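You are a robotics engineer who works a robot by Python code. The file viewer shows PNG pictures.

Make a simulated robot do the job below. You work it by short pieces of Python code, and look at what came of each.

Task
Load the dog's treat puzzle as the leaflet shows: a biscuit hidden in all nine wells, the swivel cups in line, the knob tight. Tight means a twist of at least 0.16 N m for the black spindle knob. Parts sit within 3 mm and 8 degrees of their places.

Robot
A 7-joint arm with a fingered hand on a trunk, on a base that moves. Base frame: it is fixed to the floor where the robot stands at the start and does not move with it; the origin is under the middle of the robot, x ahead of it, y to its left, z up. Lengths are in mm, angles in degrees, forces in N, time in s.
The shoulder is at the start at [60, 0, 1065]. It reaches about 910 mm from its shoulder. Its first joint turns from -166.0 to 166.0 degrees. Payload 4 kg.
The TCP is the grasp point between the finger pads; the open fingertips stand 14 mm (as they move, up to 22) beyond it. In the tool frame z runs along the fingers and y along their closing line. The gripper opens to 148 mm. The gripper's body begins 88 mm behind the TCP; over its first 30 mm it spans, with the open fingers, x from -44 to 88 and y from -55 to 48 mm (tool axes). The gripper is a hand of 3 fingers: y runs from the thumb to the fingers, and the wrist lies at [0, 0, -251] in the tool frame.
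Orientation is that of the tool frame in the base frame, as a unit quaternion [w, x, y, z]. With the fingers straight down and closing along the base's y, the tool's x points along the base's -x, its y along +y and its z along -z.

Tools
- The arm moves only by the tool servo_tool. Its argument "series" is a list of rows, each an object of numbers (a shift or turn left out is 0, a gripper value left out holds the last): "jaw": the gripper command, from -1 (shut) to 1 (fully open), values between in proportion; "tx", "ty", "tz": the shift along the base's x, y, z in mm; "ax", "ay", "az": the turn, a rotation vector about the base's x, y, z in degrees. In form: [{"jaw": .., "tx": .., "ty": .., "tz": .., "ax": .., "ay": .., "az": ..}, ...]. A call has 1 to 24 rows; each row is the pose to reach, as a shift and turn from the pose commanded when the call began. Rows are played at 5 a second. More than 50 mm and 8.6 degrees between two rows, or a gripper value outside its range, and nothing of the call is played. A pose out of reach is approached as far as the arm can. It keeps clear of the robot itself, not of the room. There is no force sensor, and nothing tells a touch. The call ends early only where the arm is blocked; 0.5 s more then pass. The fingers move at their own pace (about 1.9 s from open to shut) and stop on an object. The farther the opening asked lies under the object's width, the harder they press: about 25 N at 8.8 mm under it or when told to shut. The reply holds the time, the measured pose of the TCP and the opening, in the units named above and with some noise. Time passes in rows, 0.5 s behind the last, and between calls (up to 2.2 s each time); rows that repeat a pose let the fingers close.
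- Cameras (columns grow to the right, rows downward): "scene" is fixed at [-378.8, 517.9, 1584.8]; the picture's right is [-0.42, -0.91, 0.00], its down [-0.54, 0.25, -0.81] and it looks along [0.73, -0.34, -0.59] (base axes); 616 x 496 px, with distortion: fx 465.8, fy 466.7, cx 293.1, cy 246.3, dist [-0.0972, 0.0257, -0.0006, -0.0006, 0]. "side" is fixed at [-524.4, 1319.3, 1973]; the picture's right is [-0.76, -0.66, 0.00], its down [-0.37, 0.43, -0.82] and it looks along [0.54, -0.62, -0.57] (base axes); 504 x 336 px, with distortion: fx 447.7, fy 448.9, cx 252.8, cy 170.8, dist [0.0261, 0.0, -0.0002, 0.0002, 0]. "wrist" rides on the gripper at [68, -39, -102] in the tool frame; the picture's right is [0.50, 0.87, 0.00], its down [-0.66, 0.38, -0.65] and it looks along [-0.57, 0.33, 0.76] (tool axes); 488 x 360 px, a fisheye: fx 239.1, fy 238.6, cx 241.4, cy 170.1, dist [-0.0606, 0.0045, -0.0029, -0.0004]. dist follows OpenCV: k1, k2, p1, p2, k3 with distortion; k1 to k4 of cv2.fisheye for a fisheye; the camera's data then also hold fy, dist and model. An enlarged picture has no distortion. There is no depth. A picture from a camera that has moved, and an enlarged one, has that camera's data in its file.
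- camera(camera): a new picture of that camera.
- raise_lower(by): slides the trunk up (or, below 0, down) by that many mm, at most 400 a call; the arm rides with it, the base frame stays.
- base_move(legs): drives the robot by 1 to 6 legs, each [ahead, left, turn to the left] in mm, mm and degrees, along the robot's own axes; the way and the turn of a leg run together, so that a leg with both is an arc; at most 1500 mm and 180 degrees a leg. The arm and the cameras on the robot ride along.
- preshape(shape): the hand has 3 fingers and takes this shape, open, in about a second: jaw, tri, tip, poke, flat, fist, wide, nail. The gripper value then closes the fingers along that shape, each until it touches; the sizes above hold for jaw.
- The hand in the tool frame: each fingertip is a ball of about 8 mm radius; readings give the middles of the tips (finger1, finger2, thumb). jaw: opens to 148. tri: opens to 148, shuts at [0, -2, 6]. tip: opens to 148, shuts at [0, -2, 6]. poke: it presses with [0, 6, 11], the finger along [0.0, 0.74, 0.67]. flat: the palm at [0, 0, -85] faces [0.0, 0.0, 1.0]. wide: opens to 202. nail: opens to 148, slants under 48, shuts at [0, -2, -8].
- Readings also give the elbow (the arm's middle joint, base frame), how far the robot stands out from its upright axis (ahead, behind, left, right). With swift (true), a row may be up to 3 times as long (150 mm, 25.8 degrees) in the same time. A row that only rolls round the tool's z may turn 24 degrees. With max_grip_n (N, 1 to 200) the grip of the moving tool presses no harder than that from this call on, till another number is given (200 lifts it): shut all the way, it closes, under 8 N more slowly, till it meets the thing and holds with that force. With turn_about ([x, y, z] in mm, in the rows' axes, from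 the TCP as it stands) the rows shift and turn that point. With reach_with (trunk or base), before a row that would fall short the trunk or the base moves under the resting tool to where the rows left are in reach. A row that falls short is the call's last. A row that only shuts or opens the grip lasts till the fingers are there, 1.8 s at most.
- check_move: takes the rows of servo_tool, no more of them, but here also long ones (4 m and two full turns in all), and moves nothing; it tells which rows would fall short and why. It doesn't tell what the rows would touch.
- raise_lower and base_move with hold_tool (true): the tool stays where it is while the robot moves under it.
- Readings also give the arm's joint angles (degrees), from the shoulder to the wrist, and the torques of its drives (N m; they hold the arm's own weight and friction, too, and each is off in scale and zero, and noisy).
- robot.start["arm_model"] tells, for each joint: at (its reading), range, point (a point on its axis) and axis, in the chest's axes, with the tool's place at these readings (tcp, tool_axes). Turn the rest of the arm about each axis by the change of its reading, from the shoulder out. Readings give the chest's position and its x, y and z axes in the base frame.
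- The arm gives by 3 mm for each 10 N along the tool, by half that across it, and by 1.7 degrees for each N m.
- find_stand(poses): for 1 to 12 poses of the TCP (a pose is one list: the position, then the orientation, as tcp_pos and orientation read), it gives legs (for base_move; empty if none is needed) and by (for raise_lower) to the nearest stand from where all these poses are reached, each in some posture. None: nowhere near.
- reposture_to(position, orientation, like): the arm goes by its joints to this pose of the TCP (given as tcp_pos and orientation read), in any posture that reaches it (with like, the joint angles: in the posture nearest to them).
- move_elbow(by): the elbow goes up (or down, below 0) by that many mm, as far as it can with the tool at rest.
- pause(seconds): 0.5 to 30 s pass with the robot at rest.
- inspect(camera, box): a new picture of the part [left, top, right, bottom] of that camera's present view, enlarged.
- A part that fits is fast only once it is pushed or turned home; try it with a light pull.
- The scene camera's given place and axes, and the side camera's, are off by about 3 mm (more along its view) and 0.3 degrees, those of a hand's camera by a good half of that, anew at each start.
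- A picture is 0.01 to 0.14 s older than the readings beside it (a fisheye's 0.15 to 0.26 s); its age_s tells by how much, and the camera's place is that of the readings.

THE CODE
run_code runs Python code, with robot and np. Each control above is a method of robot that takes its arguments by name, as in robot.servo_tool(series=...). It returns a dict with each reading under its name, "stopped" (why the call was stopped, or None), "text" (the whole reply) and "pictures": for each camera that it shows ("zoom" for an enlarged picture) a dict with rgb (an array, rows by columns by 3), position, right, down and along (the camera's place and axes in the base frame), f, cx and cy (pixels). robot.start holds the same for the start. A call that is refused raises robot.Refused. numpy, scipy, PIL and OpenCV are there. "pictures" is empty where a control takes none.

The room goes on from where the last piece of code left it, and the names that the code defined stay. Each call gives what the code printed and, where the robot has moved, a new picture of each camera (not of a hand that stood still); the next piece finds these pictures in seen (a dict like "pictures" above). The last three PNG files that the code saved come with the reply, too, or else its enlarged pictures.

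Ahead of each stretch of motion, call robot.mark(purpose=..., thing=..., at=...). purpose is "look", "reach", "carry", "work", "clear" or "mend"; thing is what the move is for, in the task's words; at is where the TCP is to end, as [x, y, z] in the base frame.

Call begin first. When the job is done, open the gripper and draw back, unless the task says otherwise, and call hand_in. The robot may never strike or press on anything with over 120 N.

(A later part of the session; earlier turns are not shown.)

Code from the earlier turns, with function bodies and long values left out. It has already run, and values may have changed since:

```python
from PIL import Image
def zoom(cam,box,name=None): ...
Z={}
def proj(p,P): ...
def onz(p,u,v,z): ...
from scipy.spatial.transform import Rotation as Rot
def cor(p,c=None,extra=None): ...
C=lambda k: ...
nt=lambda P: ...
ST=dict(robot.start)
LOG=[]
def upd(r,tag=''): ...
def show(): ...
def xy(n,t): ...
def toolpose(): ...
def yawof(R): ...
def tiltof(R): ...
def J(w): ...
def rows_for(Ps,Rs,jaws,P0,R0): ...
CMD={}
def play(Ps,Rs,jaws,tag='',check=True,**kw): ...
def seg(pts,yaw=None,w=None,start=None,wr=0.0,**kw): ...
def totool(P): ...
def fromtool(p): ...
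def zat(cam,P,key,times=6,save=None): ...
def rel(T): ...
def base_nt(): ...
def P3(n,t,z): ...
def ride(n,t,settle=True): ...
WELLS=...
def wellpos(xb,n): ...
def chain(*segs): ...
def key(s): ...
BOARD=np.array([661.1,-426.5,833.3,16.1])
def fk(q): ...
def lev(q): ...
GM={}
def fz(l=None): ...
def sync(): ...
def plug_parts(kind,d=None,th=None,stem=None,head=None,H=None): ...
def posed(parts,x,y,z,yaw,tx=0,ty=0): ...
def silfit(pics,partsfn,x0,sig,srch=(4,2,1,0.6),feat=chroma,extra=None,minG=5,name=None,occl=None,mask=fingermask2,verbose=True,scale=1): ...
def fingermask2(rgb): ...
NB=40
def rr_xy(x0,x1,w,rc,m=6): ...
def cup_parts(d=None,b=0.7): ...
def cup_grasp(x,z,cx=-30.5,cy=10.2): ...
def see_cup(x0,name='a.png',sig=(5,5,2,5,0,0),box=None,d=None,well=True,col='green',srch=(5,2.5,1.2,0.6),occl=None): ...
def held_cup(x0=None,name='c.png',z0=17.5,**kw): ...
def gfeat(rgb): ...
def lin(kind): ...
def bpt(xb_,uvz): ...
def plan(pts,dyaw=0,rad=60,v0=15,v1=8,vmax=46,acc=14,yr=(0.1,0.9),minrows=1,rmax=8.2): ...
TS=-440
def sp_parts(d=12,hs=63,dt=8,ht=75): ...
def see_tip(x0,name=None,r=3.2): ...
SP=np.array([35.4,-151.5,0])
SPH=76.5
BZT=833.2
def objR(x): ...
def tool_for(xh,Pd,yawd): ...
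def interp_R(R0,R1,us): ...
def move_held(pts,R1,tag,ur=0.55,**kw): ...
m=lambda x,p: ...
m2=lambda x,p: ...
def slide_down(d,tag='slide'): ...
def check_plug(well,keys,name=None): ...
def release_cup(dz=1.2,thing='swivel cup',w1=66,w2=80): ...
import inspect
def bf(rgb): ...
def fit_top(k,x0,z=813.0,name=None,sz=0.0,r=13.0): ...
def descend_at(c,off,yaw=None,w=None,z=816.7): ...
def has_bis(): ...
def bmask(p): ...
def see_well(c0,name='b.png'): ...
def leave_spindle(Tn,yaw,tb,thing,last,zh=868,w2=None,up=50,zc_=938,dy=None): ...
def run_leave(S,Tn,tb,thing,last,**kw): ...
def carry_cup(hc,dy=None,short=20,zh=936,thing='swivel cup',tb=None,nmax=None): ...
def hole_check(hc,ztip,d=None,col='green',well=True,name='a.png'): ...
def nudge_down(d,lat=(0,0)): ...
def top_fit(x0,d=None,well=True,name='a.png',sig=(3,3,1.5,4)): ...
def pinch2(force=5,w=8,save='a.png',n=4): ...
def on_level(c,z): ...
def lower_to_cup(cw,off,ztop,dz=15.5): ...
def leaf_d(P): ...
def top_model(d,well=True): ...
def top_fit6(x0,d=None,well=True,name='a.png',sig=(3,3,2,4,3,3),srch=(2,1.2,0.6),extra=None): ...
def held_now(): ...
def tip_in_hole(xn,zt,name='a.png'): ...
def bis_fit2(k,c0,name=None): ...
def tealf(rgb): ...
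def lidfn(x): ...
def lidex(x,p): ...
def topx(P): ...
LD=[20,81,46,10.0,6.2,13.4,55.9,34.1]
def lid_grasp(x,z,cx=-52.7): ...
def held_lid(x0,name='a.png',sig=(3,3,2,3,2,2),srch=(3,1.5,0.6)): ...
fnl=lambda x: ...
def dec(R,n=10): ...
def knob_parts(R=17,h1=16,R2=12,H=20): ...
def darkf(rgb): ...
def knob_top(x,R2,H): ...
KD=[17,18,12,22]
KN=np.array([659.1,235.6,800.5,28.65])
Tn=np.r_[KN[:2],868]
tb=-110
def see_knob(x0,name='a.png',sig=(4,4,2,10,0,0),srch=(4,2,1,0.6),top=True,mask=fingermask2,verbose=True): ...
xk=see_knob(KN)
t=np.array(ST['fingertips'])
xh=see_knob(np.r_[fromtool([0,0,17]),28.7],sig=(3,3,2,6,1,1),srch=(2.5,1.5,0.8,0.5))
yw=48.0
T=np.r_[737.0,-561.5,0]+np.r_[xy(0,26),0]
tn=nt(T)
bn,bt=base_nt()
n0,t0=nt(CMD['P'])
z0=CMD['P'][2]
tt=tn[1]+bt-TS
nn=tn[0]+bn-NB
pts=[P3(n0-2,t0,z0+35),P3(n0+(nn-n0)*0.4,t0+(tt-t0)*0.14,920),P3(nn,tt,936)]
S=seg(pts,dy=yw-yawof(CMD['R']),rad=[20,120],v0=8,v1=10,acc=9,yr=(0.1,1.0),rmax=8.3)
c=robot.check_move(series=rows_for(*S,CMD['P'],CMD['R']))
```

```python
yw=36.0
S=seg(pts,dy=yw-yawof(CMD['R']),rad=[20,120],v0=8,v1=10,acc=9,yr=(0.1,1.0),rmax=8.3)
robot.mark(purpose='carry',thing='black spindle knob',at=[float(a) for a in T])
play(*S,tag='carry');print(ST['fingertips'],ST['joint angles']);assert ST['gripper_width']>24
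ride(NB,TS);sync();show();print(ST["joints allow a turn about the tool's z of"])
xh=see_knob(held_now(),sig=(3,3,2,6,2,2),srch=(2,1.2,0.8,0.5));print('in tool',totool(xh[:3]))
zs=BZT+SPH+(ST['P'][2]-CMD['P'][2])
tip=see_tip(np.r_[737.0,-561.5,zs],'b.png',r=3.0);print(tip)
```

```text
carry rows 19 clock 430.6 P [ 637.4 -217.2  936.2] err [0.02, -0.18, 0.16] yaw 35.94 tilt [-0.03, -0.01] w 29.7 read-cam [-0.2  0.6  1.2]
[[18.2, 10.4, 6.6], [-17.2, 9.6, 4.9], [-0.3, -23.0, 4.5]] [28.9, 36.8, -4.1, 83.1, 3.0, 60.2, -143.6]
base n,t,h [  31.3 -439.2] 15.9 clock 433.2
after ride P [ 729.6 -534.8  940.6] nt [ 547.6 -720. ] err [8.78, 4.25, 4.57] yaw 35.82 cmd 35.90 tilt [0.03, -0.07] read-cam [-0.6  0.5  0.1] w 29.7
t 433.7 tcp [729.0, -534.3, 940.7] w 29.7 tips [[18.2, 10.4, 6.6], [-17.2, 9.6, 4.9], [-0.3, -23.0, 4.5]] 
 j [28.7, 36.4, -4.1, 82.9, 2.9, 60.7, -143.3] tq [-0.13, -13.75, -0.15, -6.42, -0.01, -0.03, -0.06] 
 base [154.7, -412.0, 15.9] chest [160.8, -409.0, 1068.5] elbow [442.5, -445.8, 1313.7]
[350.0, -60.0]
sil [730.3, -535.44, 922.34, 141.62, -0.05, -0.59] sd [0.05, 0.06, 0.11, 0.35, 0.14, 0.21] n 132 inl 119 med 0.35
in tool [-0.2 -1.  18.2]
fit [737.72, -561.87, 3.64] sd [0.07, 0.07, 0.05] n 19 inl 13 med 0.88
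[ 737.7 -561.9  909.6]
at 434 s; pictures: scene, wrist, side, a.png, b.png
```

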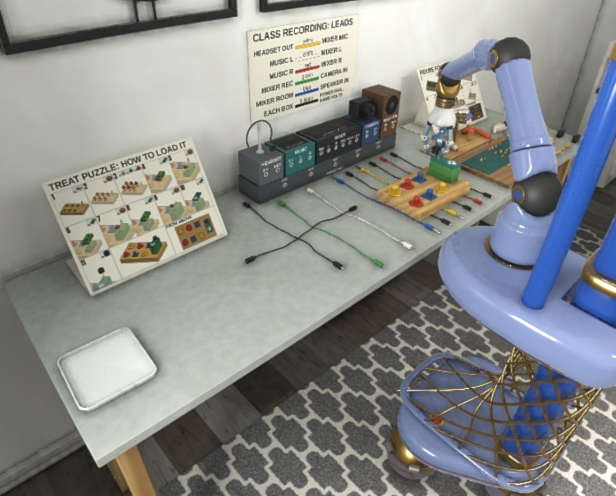

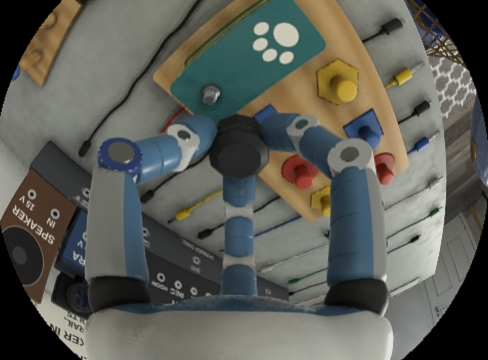

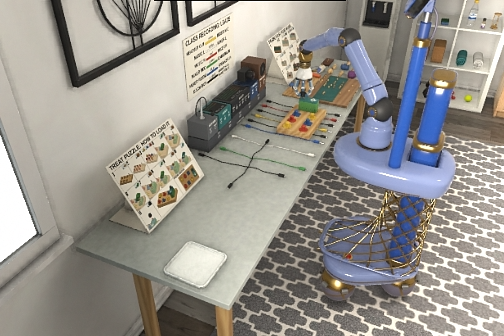

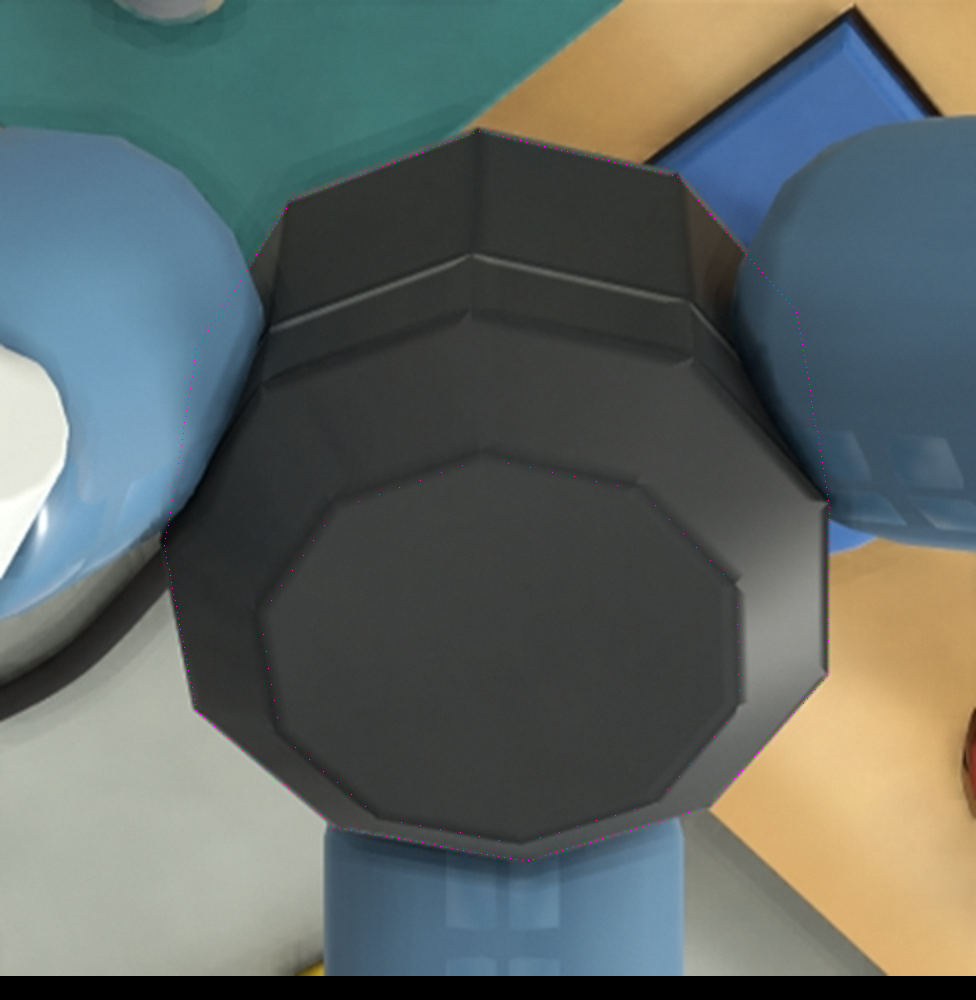

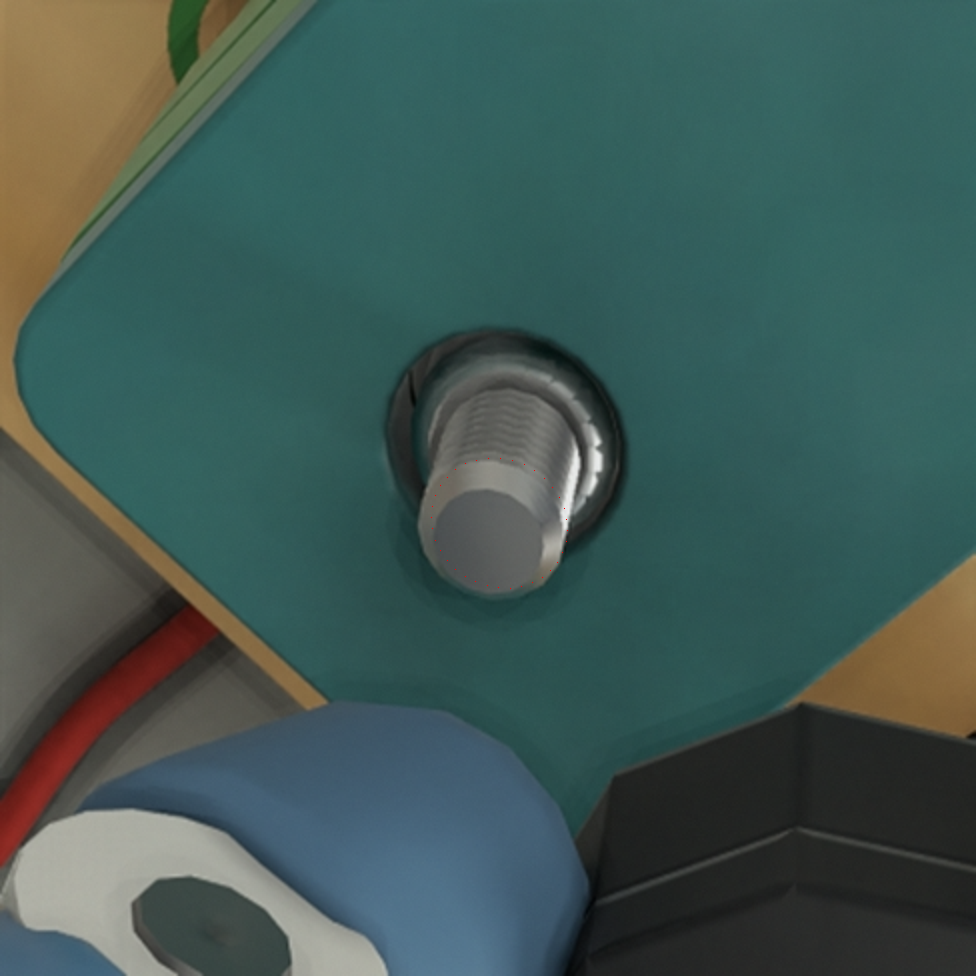

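```python
kk=[k for k in Z if k.startswith('wt')][-1]
tip=see_tip(onz(C(kk),489/2-.25,541/2-.25,zs),'b.png',r=3.0)
xlid=see_cup([736.9,-561.3,887,16.6],None,sig=(2,2,2,2,0,0),d=LD,well=False,col='teal',srch=(2,1.2,0.6))
print(tip,xlid[:4])
dzf=xlid[2]-886.9;print('frame dz',dzf,'sync dz',ST['P'][2]-CMD['P'][2])
HX=totool(xh[:3]);HR=ST['R'].inv()*objR(xh)
xh2=xh.copy();xh2[4:6]*=0.7
Pc,Rc=tool_for(xh2,[tip[0],tip[1],zs-3.0],xh[3]);print(Pc,yawof(Rc),tiltof(Rc),CMD['P'])
```

```text
fit [738.76, -561.19, 2.97] sd [0.04, 0.03, 0.03] n 27 inl 21 med 0.19
sil [739.11, -560.72, 884.73, 16.63, 0.0, 0.0] sd [0.09, 0.08, 0.2, 0.09] n 96 inl 90 med 0.24
[ 738.8 -561.2  909.6] [ 739.1 -560.7  884.7   16.6]
frame dz -2.1707293689555627 sync dz -0.06430925982306235
[ 738.1 -560.5  924.9] 35.82157347549675 [0.1 0.3 0. ] [ 729.6 -534.8  940.6]
at 434 s; pictures: b.png
```

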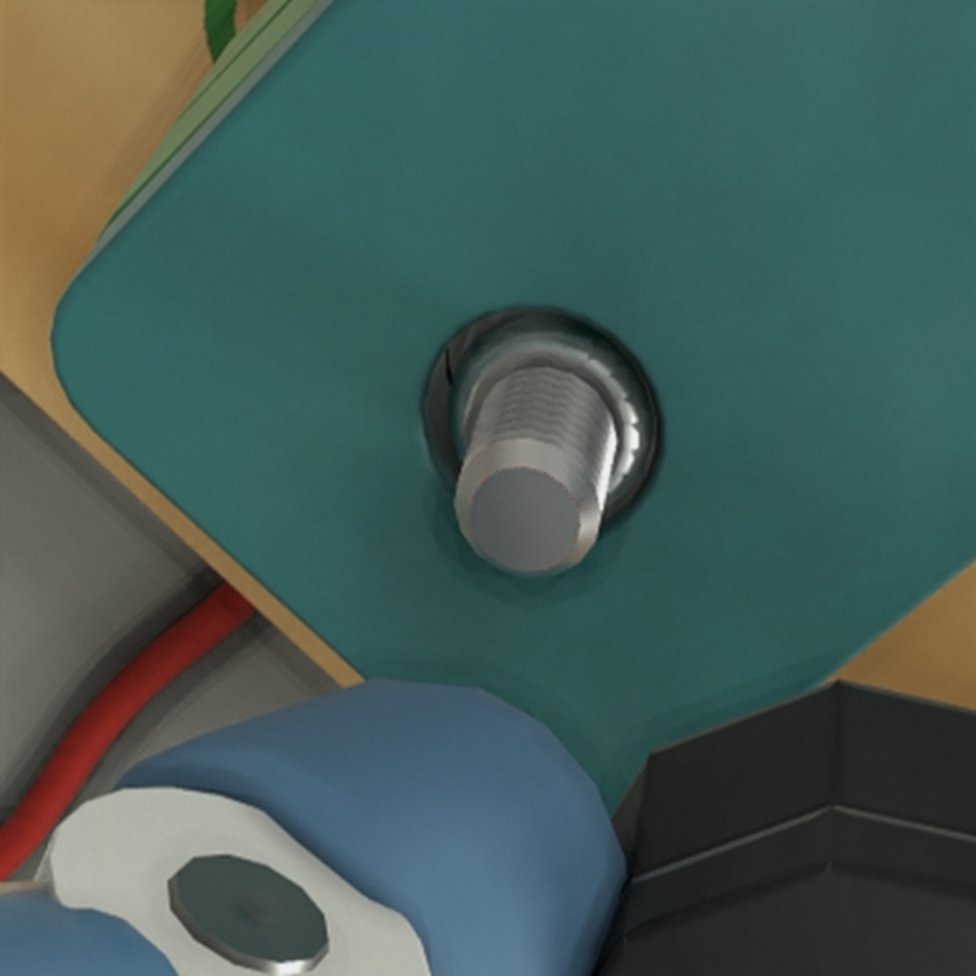

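```python
tipP=on_level(tip,908.3);tipP[:2]=(tipP[:2]+xlid[:2])/2;print(tipP)
Pc,Rc=tool_for(xh2,tipP-[0,0,3.0],xh[3]);KZ0=Pc[2]+3.0   # TCP height (command frame) with the knob's bottom at the tip's top
robot.mark(purpose='carry',thing='black spindle knob',at=[float(a) for a in Pc])
move_held([Pc+[0,0,13],Pc],Rc,'onto tip',rad=5,v0=7,v1=2,acc=3,vmax=11)
print('F',round(fz(),1),ST['fingertips'],ST['joint torques'])
xn=see_knob(held_now(),sig=(2,2,2,4,2,2),srch=(1.5,1,0.5));print('in tool',totool(xn[:3]))
xlid=see_cup(xlid,'b.png',sig=(2,2,2,2,0,0),d=LD,well=False,col='teal',srch=(2,1.2,0.6),occl=lambda p: posed(knob_parts(*KD),*xn));print('knob-lid',xn[:3]-xlid[:3])
zat('scene',bpt(BOARD,[35.4,-151.5,75]),'sC',6,'c.png')
```

```text
[ 739.1 -560.7  908.3]
onto tip rows 6 clock 435.4 P [ 739.  -558.4  924.2] err [0.47, 1.71, 0.62] yaw 35.75 tilt [0.17, 0.35] w 29.7 read-cam [-1.1 -1.7 -0.3]
F 0.2 [[18.2, 10.4, 6.6], [-17.2, 9.6, 4.9], [-0.3, -23.0, 4.5]] [0.05, -14.86, -0.06, -6.16, 0.0, -0.13, -0.03]
sil [739.75, -559.21, 906.18, 141.15, -0.29, -0.76] sd [0.05, 0.07, 0.09, 0.36, 0.17, 0.2] n 134 inl 99 med 0.54
in tool [-0.2 -1.2 18. ]
sil [739.39, -560.61, 883.88, 16.98, 0.0, 0.0] sd [0.57, 0.44, 2.03, 0.26] n 22 inl 22 med 0.14
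knob-lid [ 0.4  1.4 22.3]
at 435 s; pictures: scene, wrist, side, a.png, b.png, c.png
```

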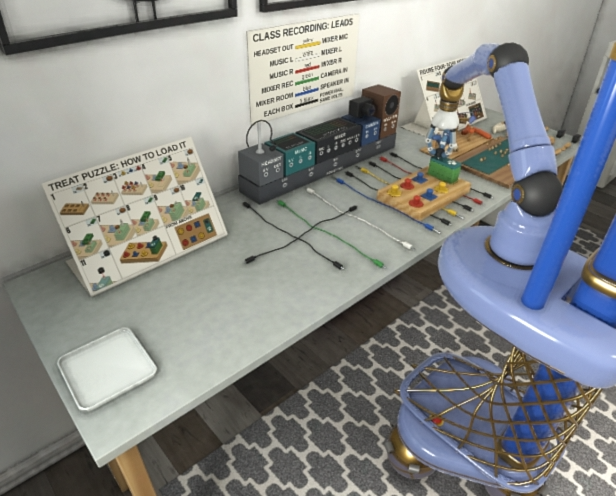

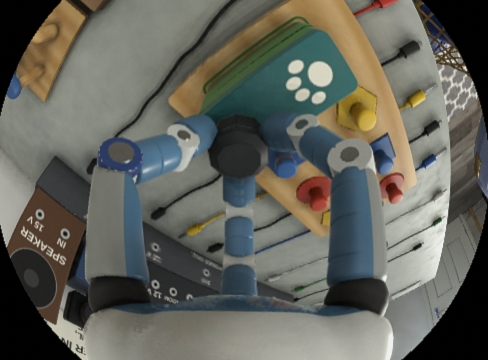

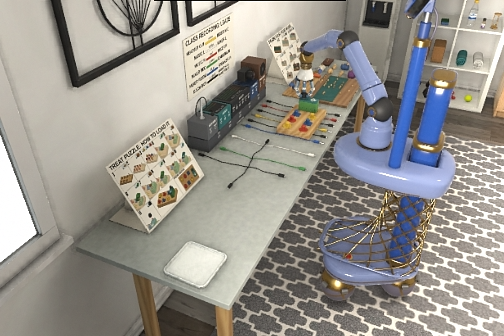

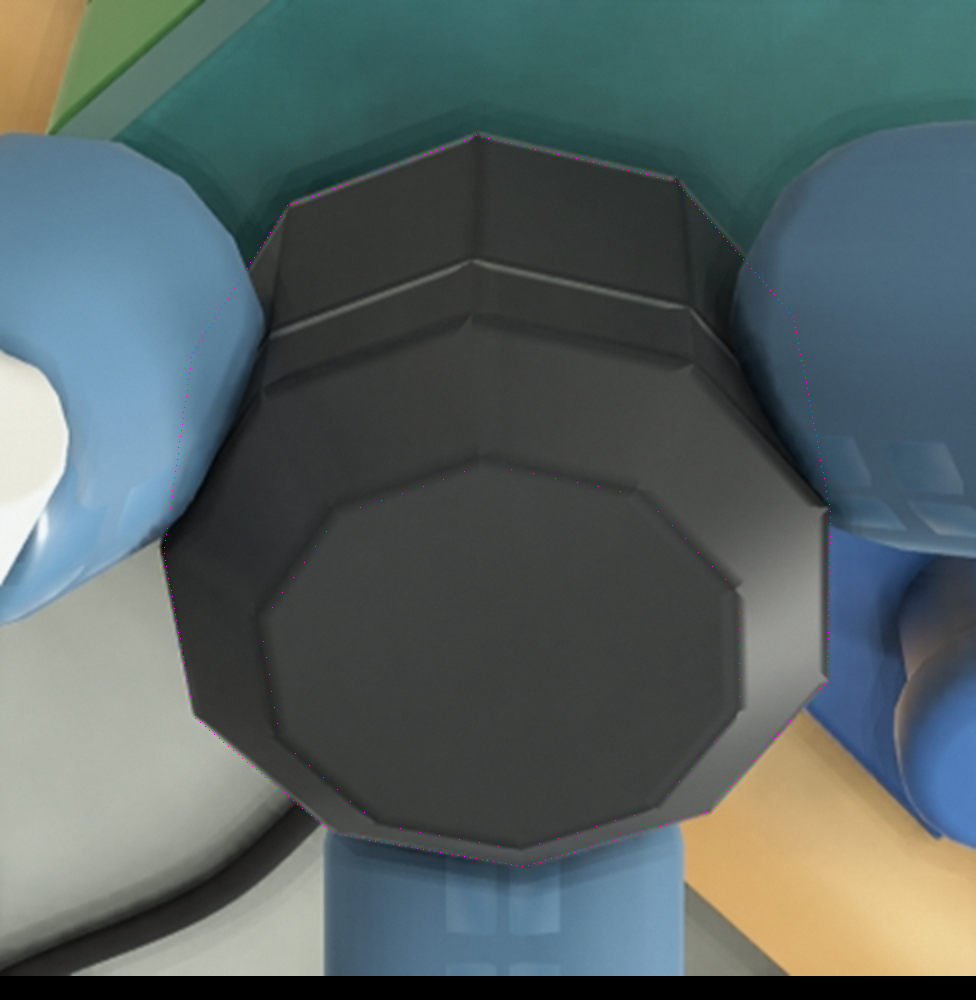

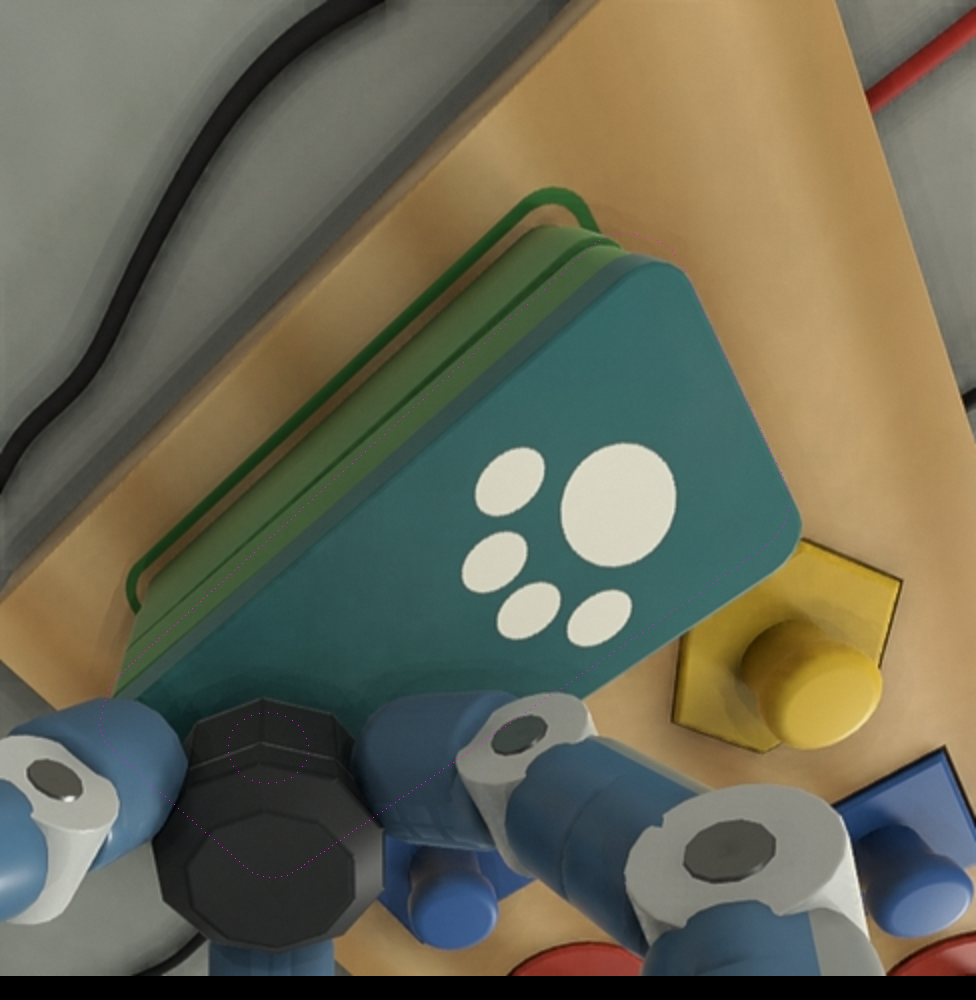

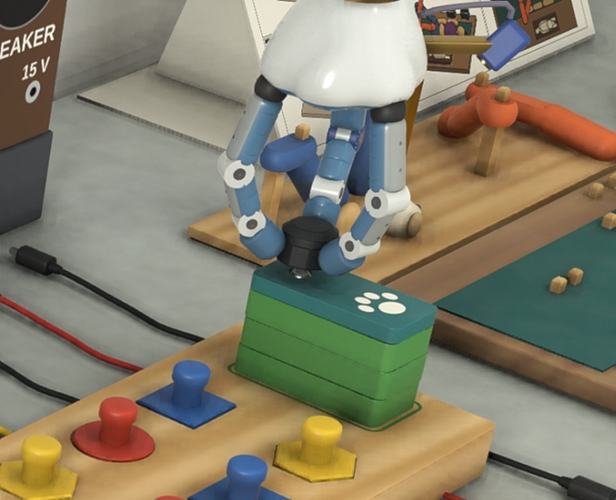

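```python
robot.mark(purpose='work',thing='black spindle knob',at=[float(CMD['P'][0]),float(CMD['P'][1]),float(CMD['P'][2]-2.5)])
P,R=CMD['P'].copy(),CMD['R']
play([P-[0,0,1.3],P-[0,0,2.5]],[R]*2,[None]*2,tag='feel');print('F',round(fz(),1),ST['fingertips'],ST['joint torques'],'depth',KZ0-CMD['P'][2])
def lid_now(name=None,xn=None):
    x0=np.r_[737.5,-561.0,885.5,16.6]
    occ=(lambda p: posed(knob_parts(*KD),*xn)) if xn is not None else None
    V=np.vstack(posed(cup_parts(LD),*x0));uv=proj(cor(ST['wp']),V);lo=uv.min(0)-14;hi=uv.max(0)+14
    k=key('wl');Z[k]=zoom('wrist',[max(lo[0],0),max(lo[1],0),min(hi[0],488),min(hi[1],360)])
    return silfit([C(k)],lambda x: posed(cup_parts(LD),*x),np.r_[x0,0,0],(3,3,2,3,0,0),feat=tealf2,name=name,scale=2,srch=(6,4,2,1,0.6),occl=occ)
def tealf2(rgb):
    f=rgb.astype(np.float32)+3;return np.clip((f[...,2]-f[...,0])/(f[...,2]+f[...,0]),-0.05,0.12)*900
xn=see_knob(held_now(),None,sig=(2,2,2,4,2,2),srch=(1.5,1,0.5));print('in tool',totool(xn[:3]))
xlid=lid_now('b.png',xn);print('knob-lid',xn[:3]-xlid[:3])
```

```text
feel rows 2 clock 436.2 P [ 738.7 -561.8  920.7] err [0.16, -1.7, -0.42] yaw 35.73 tilt [0.23, 0.36] w 29.7 read-cam [-0.6  1.2  1.2]
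F 0.5 [[18.2, 10.4, 6.6], [-17.2, 9.6, 4.9], [-0.3, -23.0, 4.5]] [-0.2, -14.7, -0.19, -6.06, -0.02, -0.18, -0.05] depth 5.5
sil [739.45, -562.63, 902.68, 140.95, -0.18, -0.91] sd [0.06, 0.07, 0.1, 0.37, 0.15, 0.23] n 131 inl 96 med 0.56
in tool [-0.2 -1.3 18. ]
sil [739.52, -562.65, 885.11, 16.58, 0.0, 0.0] sd [0.1, 0.08, 0.29, 0.09] n 96 inl 96 med 0.07
knob-lid [-0.1  0.  17.6]
at 436 s; pictures: scene, wrist, side, b.png
```

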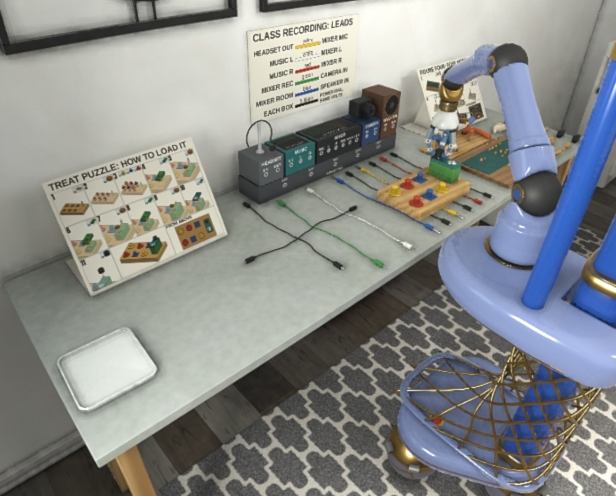

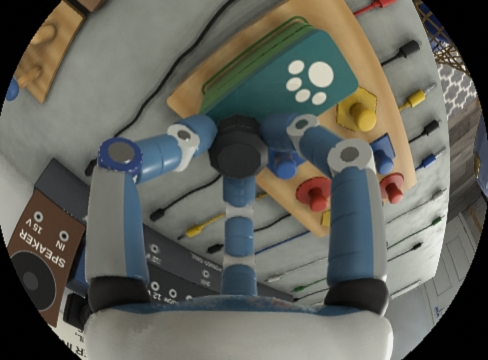

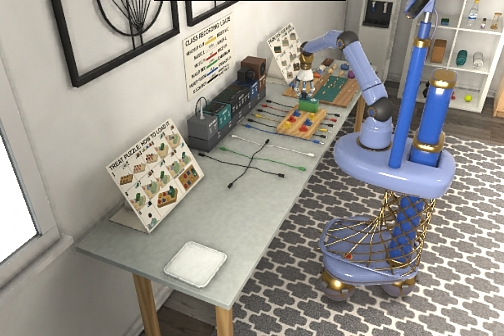

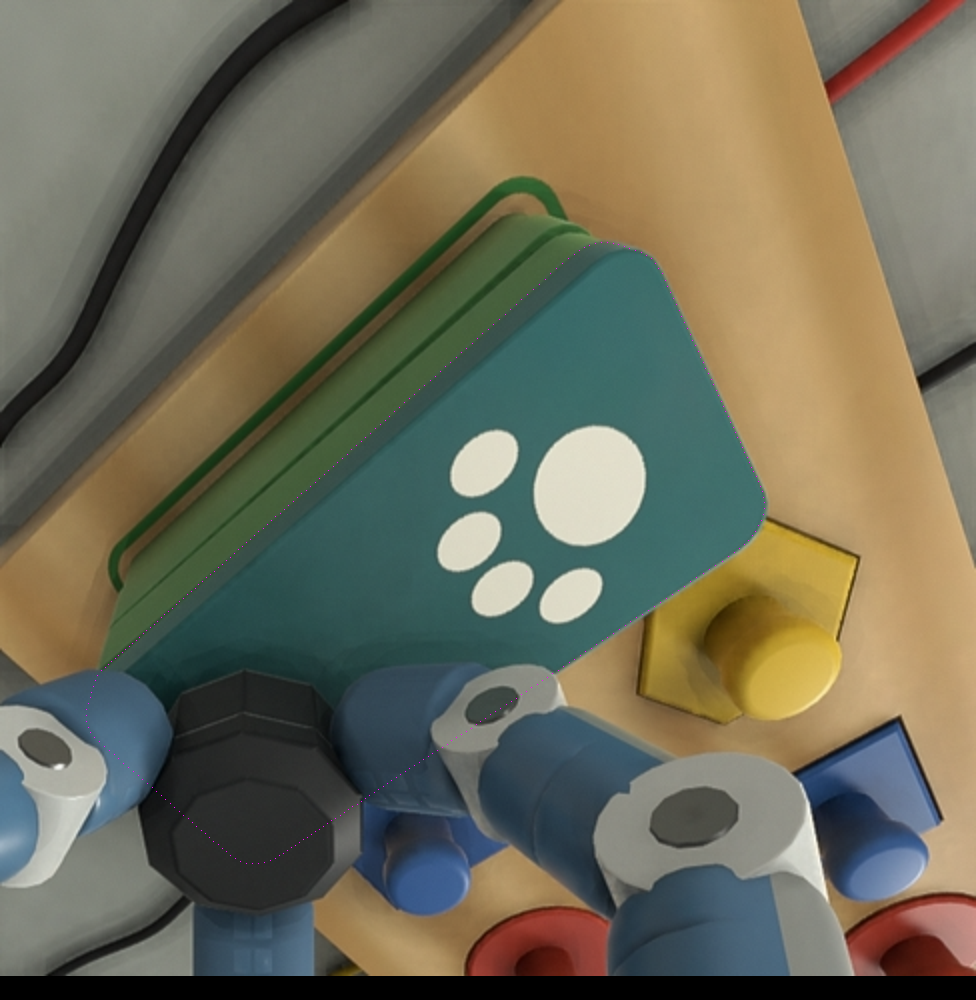

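```python
def status(name=None):
    global xn,xlid
    xn=see_knob(held_now(),name,sig=(2,2,2,8,2,2),srch=(2,1.2,0.6),verbose=False)
    print('F',round(fz(),1),'tq',ST['joint torques'],'j7',ST['joint angles'][6],'tips',ST['fingertips'],'depth cmd %.1f'%(KZ0-CMD['P'][2]))
    print('knob in tool',np.round(totool(xn[:3]),2),'rel yaw %.1f'%((xn[3]-yawof(ST['R']))%36),'tilt',np.round(xn[4:6],1))
    xlid=lid_now('b.png',xn);print('knob-lid',np.round(xn[:3]-xlid[:3]-[0,0,10],2),'lid yaw %.2f'%xlid[3])
P,R=CMD['P'].copy(),CMD['R']
play([P-[0,0,1.3],P-[0,0,2.6]],[R]*2,[None]*2,tag='feel');status()
```

```text
feel rows 2 clock 436.7 P [ 738.3 -560.8  919.7] err [-0.27, -0.74, 1.2] yaw 35.79 tilt [0.13, 0.29] w 29.7 read-cam [-1.3  1.6 -0. ]
F 3.6 tq [0.16, -13.05, 0.01, -5.07, -0.03, -0.02, -0.06] j7 -145.6 tips [[18.2, 10.4, 6.6], [-16.8, 10.1, 6.7], [0.5, -22.4, 5.1]] depth cmd 8.1
knob in tool [ 0.  -1.5 17.8] rel yaw 33.7 tilt [-1.5 -1.3]
sil [739.17, -561.93, 885.45, 16.64, 0.0, 0.0] sd [0.09, 0.08, 0.26, 0.09] n 103 inl 102 med 0.08
knob-lid [-0.1 -0.1  6.4] lid yaw 16.64
at 437 s; pictures: scene, wrist, side, b.png
```

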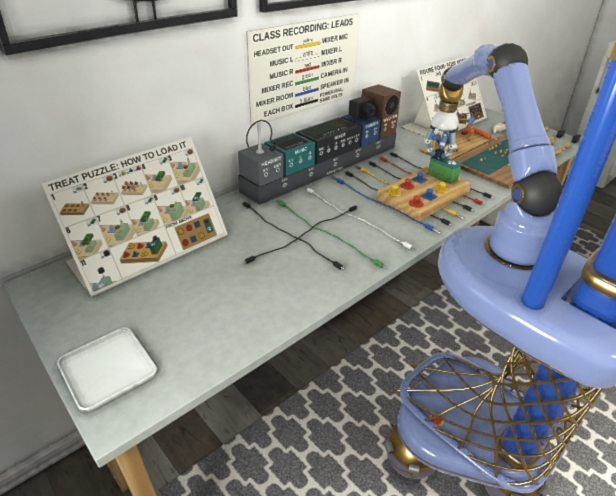

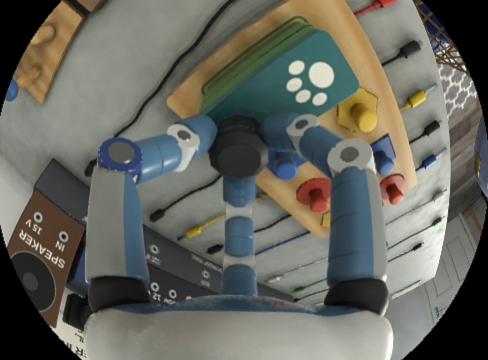

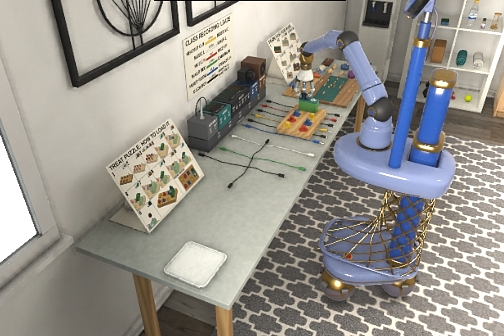

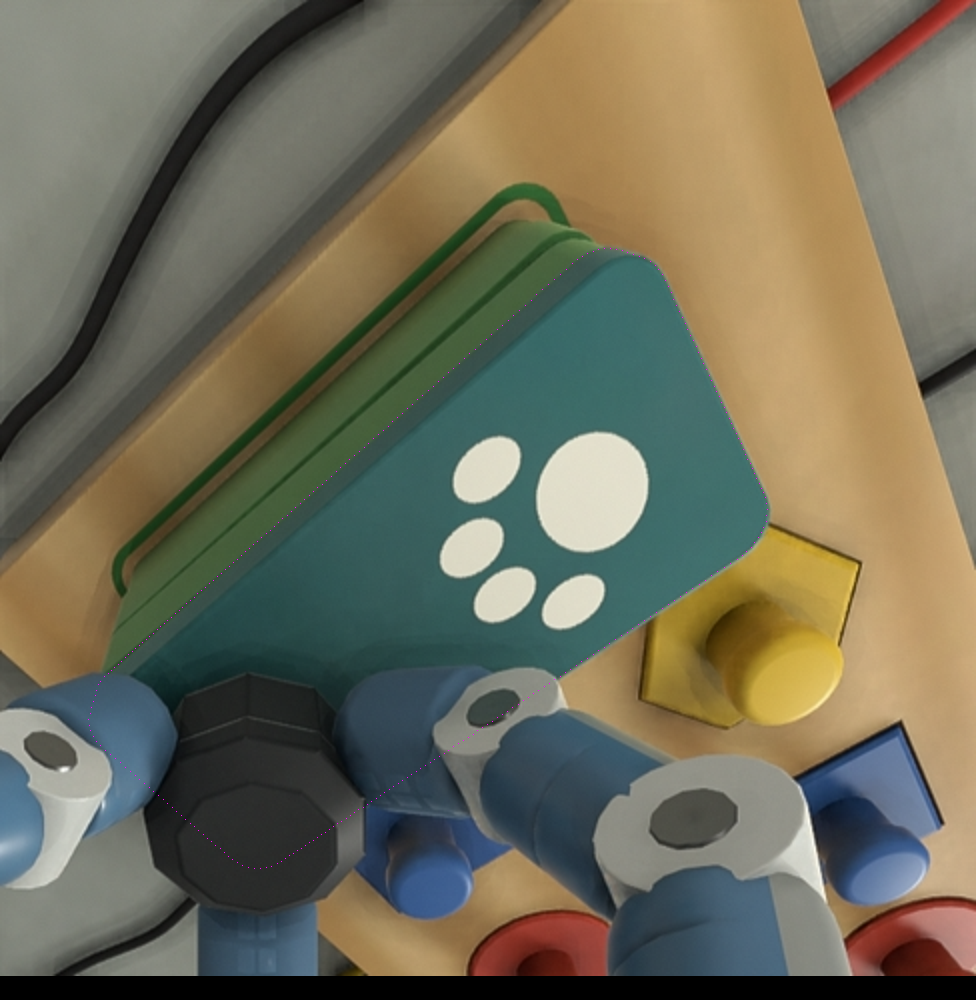

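```python
AX=CMD['P']+CMD['R'].apply([0,-1.4,0]);print(AX)
def prof(total,vmax=21,v0=9,v1=9,acc=7):
    for n in range(1,40):
        i=np.arange(n);v=np.minimum(np.minimum(v0+acc*i,v1+acc*(n-1-i)),vmax)
        if v.sum()>=abs(total): return np.cumsum(v)/v.sum()
def twist_rows(deg,dz,start=None,axis=None,**kw):
    P,R=start if start else (CMD['P'],CMD['R']);A=AX if axis is None else axis;u=prof(deg,**kw)
    Ps=[];Rs=[]
    for s in u:
        Q=Rot.from_euler('z',deg*s,degrees=True);d=Q.apply((P-A)*[1,1,0]);Ps.append(np.r_[A[:2]+d[:2],P[2]+dz*s]);Rs.append(Q*R)
    return Ps,Rs,[None]*len(Ps),deg*u
def twist(deg,dz,tag='turn',pre=None,post=None,axis=None,kw={},**pk):
    """rows with a rotation vector that may pass 180 degrees"""
    Ps,Rs,jw,an=twist_rows(deg,dz,axis=axis,**pk)
    rows=[]
    if pre is not None: rows+=[dict(jaw=float(j)) for j in pre]
    for P,a in zip(Ps,an):
        d=P-CMD['P'];rows.append(dict(tx=float(d[0]),ty=float(d[1]),tz=float(d[2]),az=float(a)))
    if post is not None: rows+=[dict(rows[-1],jaw=float(j)) for j in post]
    c=robot.check_move(series=rows)
    if 'every row is in reach' not in c['text']: print('CHECK',c['text']);raise RuntimeError('reach')
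    r=upd(robot.servo_tool(series=rows,**kw),tag)
    CMD['P']=Ps[-1];CMD['R']=Rs[-1]
    P,R=toolpose()
    print(tag,'rows',len(rows),'clock',ST['clock'],'P',P,'err',np.round(P-CMD['P'],2).tolist(),'yaw %.2f cmd %.2f'%(yawof(R),yawof(CMD['R'])),'tilt',np.round(tiltof(R)[:2],2).tolist(),'w',ST['gripper_width'],'j',ST['joint angles'])
    if r.get('stopped'): print(r['text'])
HX=totool(xn[:3]);HR=ST['R'].inv()*Rot.from_euler('z',xn[3],degrees=True)
robot.mark(purpose='work',thing='black spindle knob',at=[float(AX[0]),float(AX[1]),float(CMD['P'][2]-1.3)])
try:
    twist(-305,-1.3)
    status('a.png')
except robot.Refused as e: print('refused',e)
```

```text
[ 739.4 -561.2  918.5]
turn rows 17 clock 440.5 P [ 736.1 -560.7  918.3] err [-1.81, 0.53, 1.06] yaw 91.25 cmd 90.82 tilt [-0.02, 0.38] w 29.6 j [-1.4, 59.1, -65.6, 78.9, 53.6, 76.0, 128.8]
F 3.9 tq [1.77, -11.87, -6.28, -2.87, -0.43, -0.91, -0.02] j7 128.8 tips [[18.8, 9.9, 5.2], [-18.3, 10.4, 5.3], [0.8, -23.1, 5.4]] depth cmd 9.4
knob in tool [ 0.2 -1.3 17.3] rel yaw 33.3 tilt [-1.1 -1. ]
sil [737.47, -560.68, 885.2, 11.74, 0.0, 0.0] sd [0.1, 0.11, 0.25, 0.09] n 80 inl 80 med 0.13
knob-lid [-0.1 -0.2  5.8] lid yaw 11.74
at 440 s; pictures: scene, wrist, side, a.png, b.png
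```

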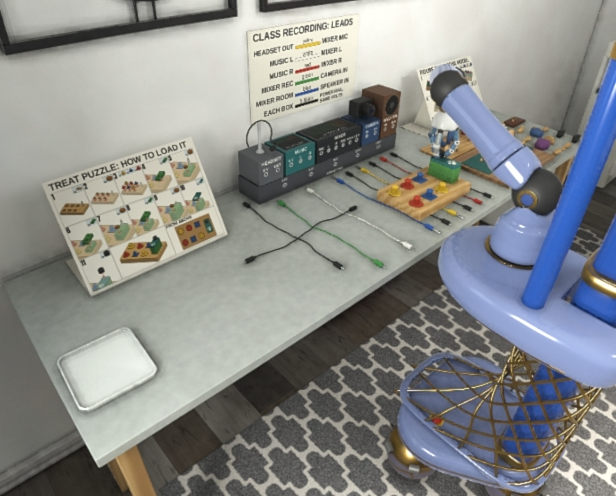

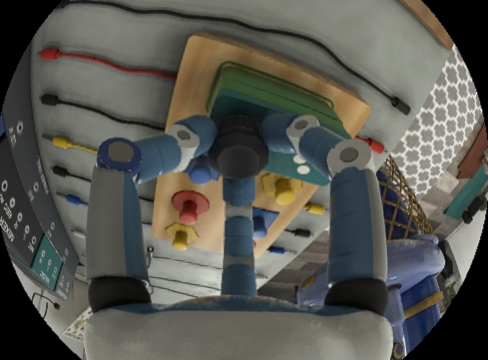

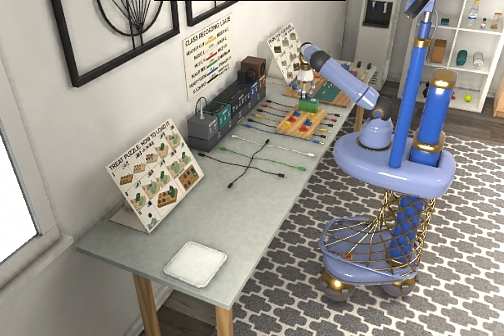

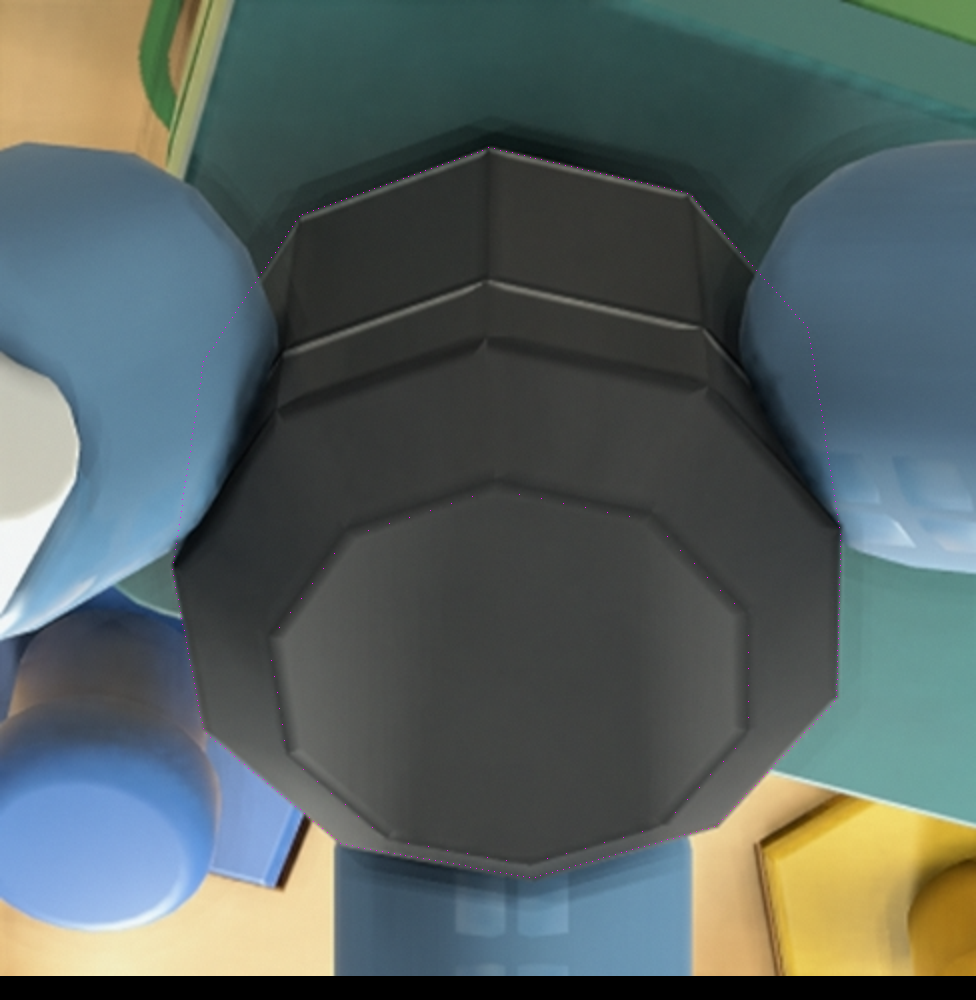

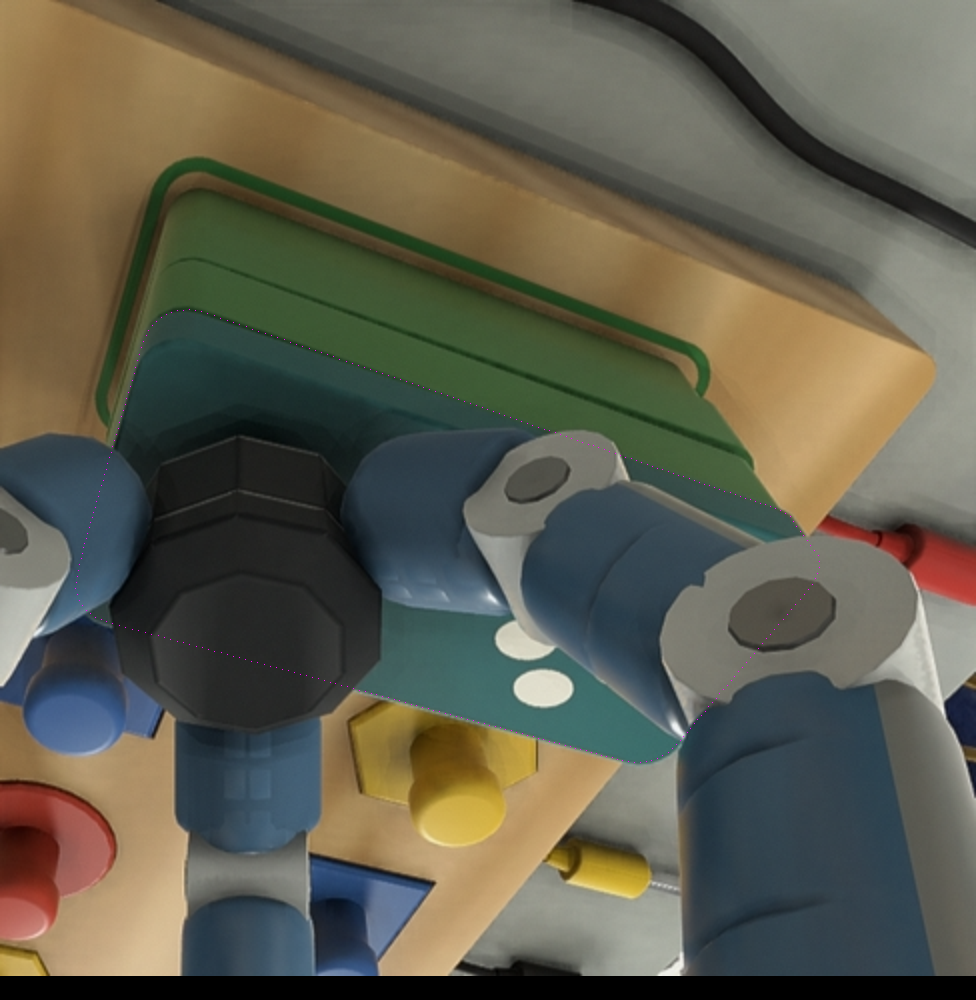

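```python
Z['sB2']=zoom('scene',[368,140,478,230],'a.png');Z['dB2']=zoom('side',[265,85,340,145],'b.png')
def board_box(x): 
    o=rr_xy(-90.2,90.2,1,0.5)
    pts=[]
    for cx,cy,a in [(90.2-8,110-8,0),(-90.2+8,110-8,90),(-90.2+8,-190.6+8,180),(90.2-8,-190.6+8,270)]:
        t=np.radians(a+np.linspace(0,90,5));pts.append(np.stack([cx+8*np.cos(t),cy+8*np.sin(t)],1))
    return np.vstack(pts)
def plug_poses(keys,xb_,name=None):
    out={}
    for well in WELLS:
        kind=WELLS[well][2];W=wellpos(np.array(xb_),well)
        def fn(x):
            parts=posed(plug_parts(kind),*x);parts[0][:,2]=np.maximum(parts[0][:,2],832.7);return parts
        out[well]=silfit([C(k) for k in keys],fn,[W[0],W[1],832.7-7.5,xb_[3],0,0],[5,5,1,0 if kind=='round' else 5,0,0],feat=lin(kind),mask=None,verbose=False,srch=(8,5,3,2,1,.6))
    return out
print(WELLS)
for yaw_ in (11.5,):
    sp=np.array([737.3,-561.0]);xb_=np.r_[sp-Rot.from_euler('z',yaw_,degrees=True).apply(SP)[:2],833.2,yaw_]
    o=plug_poses(['sB2','dB2'],xb_)
    for w in o: print(w,np.round(o[w][:4],1),'vs new',np.round(o[w][:2]-wellpos(xb_,w)[:2],1),'vs old',np.round(o[w][:2]-wellpos(np.array(BOARD),w)[:2],1))
print(ST['joint torques']);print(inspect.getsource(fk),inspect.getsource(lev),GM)
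```

```text
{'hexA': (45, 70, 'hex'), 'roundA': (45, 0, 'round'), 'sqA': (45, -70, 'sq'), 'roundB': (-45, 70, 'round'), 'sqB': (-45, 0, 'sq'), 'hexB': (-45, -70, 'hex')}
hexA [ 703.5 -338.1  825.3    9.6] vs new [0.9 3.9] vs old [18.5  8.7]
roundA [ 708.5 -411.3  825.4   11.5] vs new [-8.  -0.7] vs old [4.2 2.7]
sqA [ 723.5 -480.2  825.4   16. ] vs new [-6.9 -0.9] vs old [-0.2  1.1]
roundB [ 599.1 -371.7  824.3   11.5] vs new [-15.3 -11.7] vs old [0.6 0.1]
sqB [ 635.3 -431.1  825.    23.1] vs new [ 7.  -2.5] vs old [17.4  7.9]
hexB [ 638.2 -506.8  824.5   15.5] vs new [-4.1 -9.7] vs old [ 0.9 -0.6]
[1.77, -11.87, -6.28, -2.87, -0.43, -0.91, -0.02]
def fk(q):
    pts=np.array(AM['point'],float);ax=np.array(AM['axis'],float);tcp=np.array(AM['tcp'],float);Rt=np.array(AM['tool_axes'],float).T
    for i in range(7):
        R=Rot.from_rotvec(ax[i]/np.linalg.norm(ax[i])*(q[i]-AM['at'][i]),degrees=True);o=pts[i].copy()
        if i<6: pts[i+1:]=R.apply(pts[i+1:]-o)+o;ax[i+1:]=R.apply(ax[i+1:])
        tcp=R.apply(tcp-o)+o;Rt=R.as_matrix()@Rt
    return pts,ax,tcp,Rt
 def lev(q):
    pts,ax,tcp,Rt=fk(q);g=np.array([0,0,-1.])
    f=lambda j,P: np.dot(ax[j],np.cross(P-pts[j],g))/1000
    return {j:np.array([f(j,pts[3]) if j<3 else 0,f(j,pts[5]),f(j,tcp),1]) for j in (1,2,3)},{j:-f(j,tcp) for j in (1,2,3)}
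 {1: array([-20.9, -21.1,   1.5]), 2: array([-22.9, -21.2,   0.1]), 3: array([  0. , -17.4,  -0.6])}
at 440 s; pictures: a.png, b.png
```

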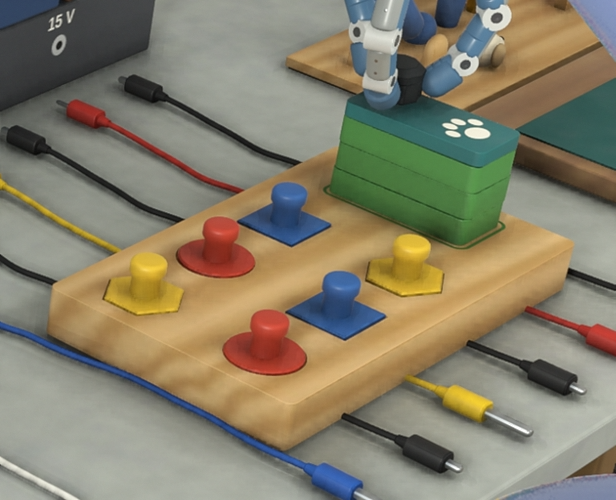

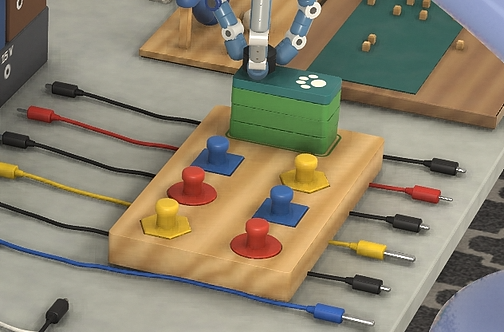

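```python
o=plug_poses(['sB2','dB2'],np.array(BOARD))
for w in o: print(w,np.round(o[w][:4],1),'vs old',np.round(o[w][:2]-wellpos(np.array(BOARD),w)[:2],1))
old=Z['sC']
new=zat('scene',bpt(BOARD,[35.4,-151.5,75]),'sC2',6)
a=old['rgb'].astype(int);b=new['rgb'].astype(int)
Image.fromarray(np.hstack([old['rgb'],new['rgb']])).save('a.png')
Image.fromarray(np.clip(np.abs(a-b)*3,0,255).astype(np.uint8)).resize((1232,1000),Image.BICUBIC).save('b.png')
Z['wS']=zoom('wrist',[165,30,375,200],'c.png')
```

```text
hexA [ 684.9 -347.2  824.5   16.5] vs old [ 0.  -0.4]
roundA [ 704.6 -414.8  824.4   16.1] vs old [ 0.2 -0.8]
sqA [ 723.6 -480.2  825.4   16.2] vs old [-0.1  1.1]
roundB [ 599.1 -371.6  824.4   16.1] vs old [0.6 0.2]
sqB [ 617.8 -437.6  825.2   15.9] vs old [-0.1  1.4]
hexB [ 638.3 -506.9  824.4   16. ] vs old [ 1.  -0.7]
at 440 s; pictures: a.png, b.png, c.png
```

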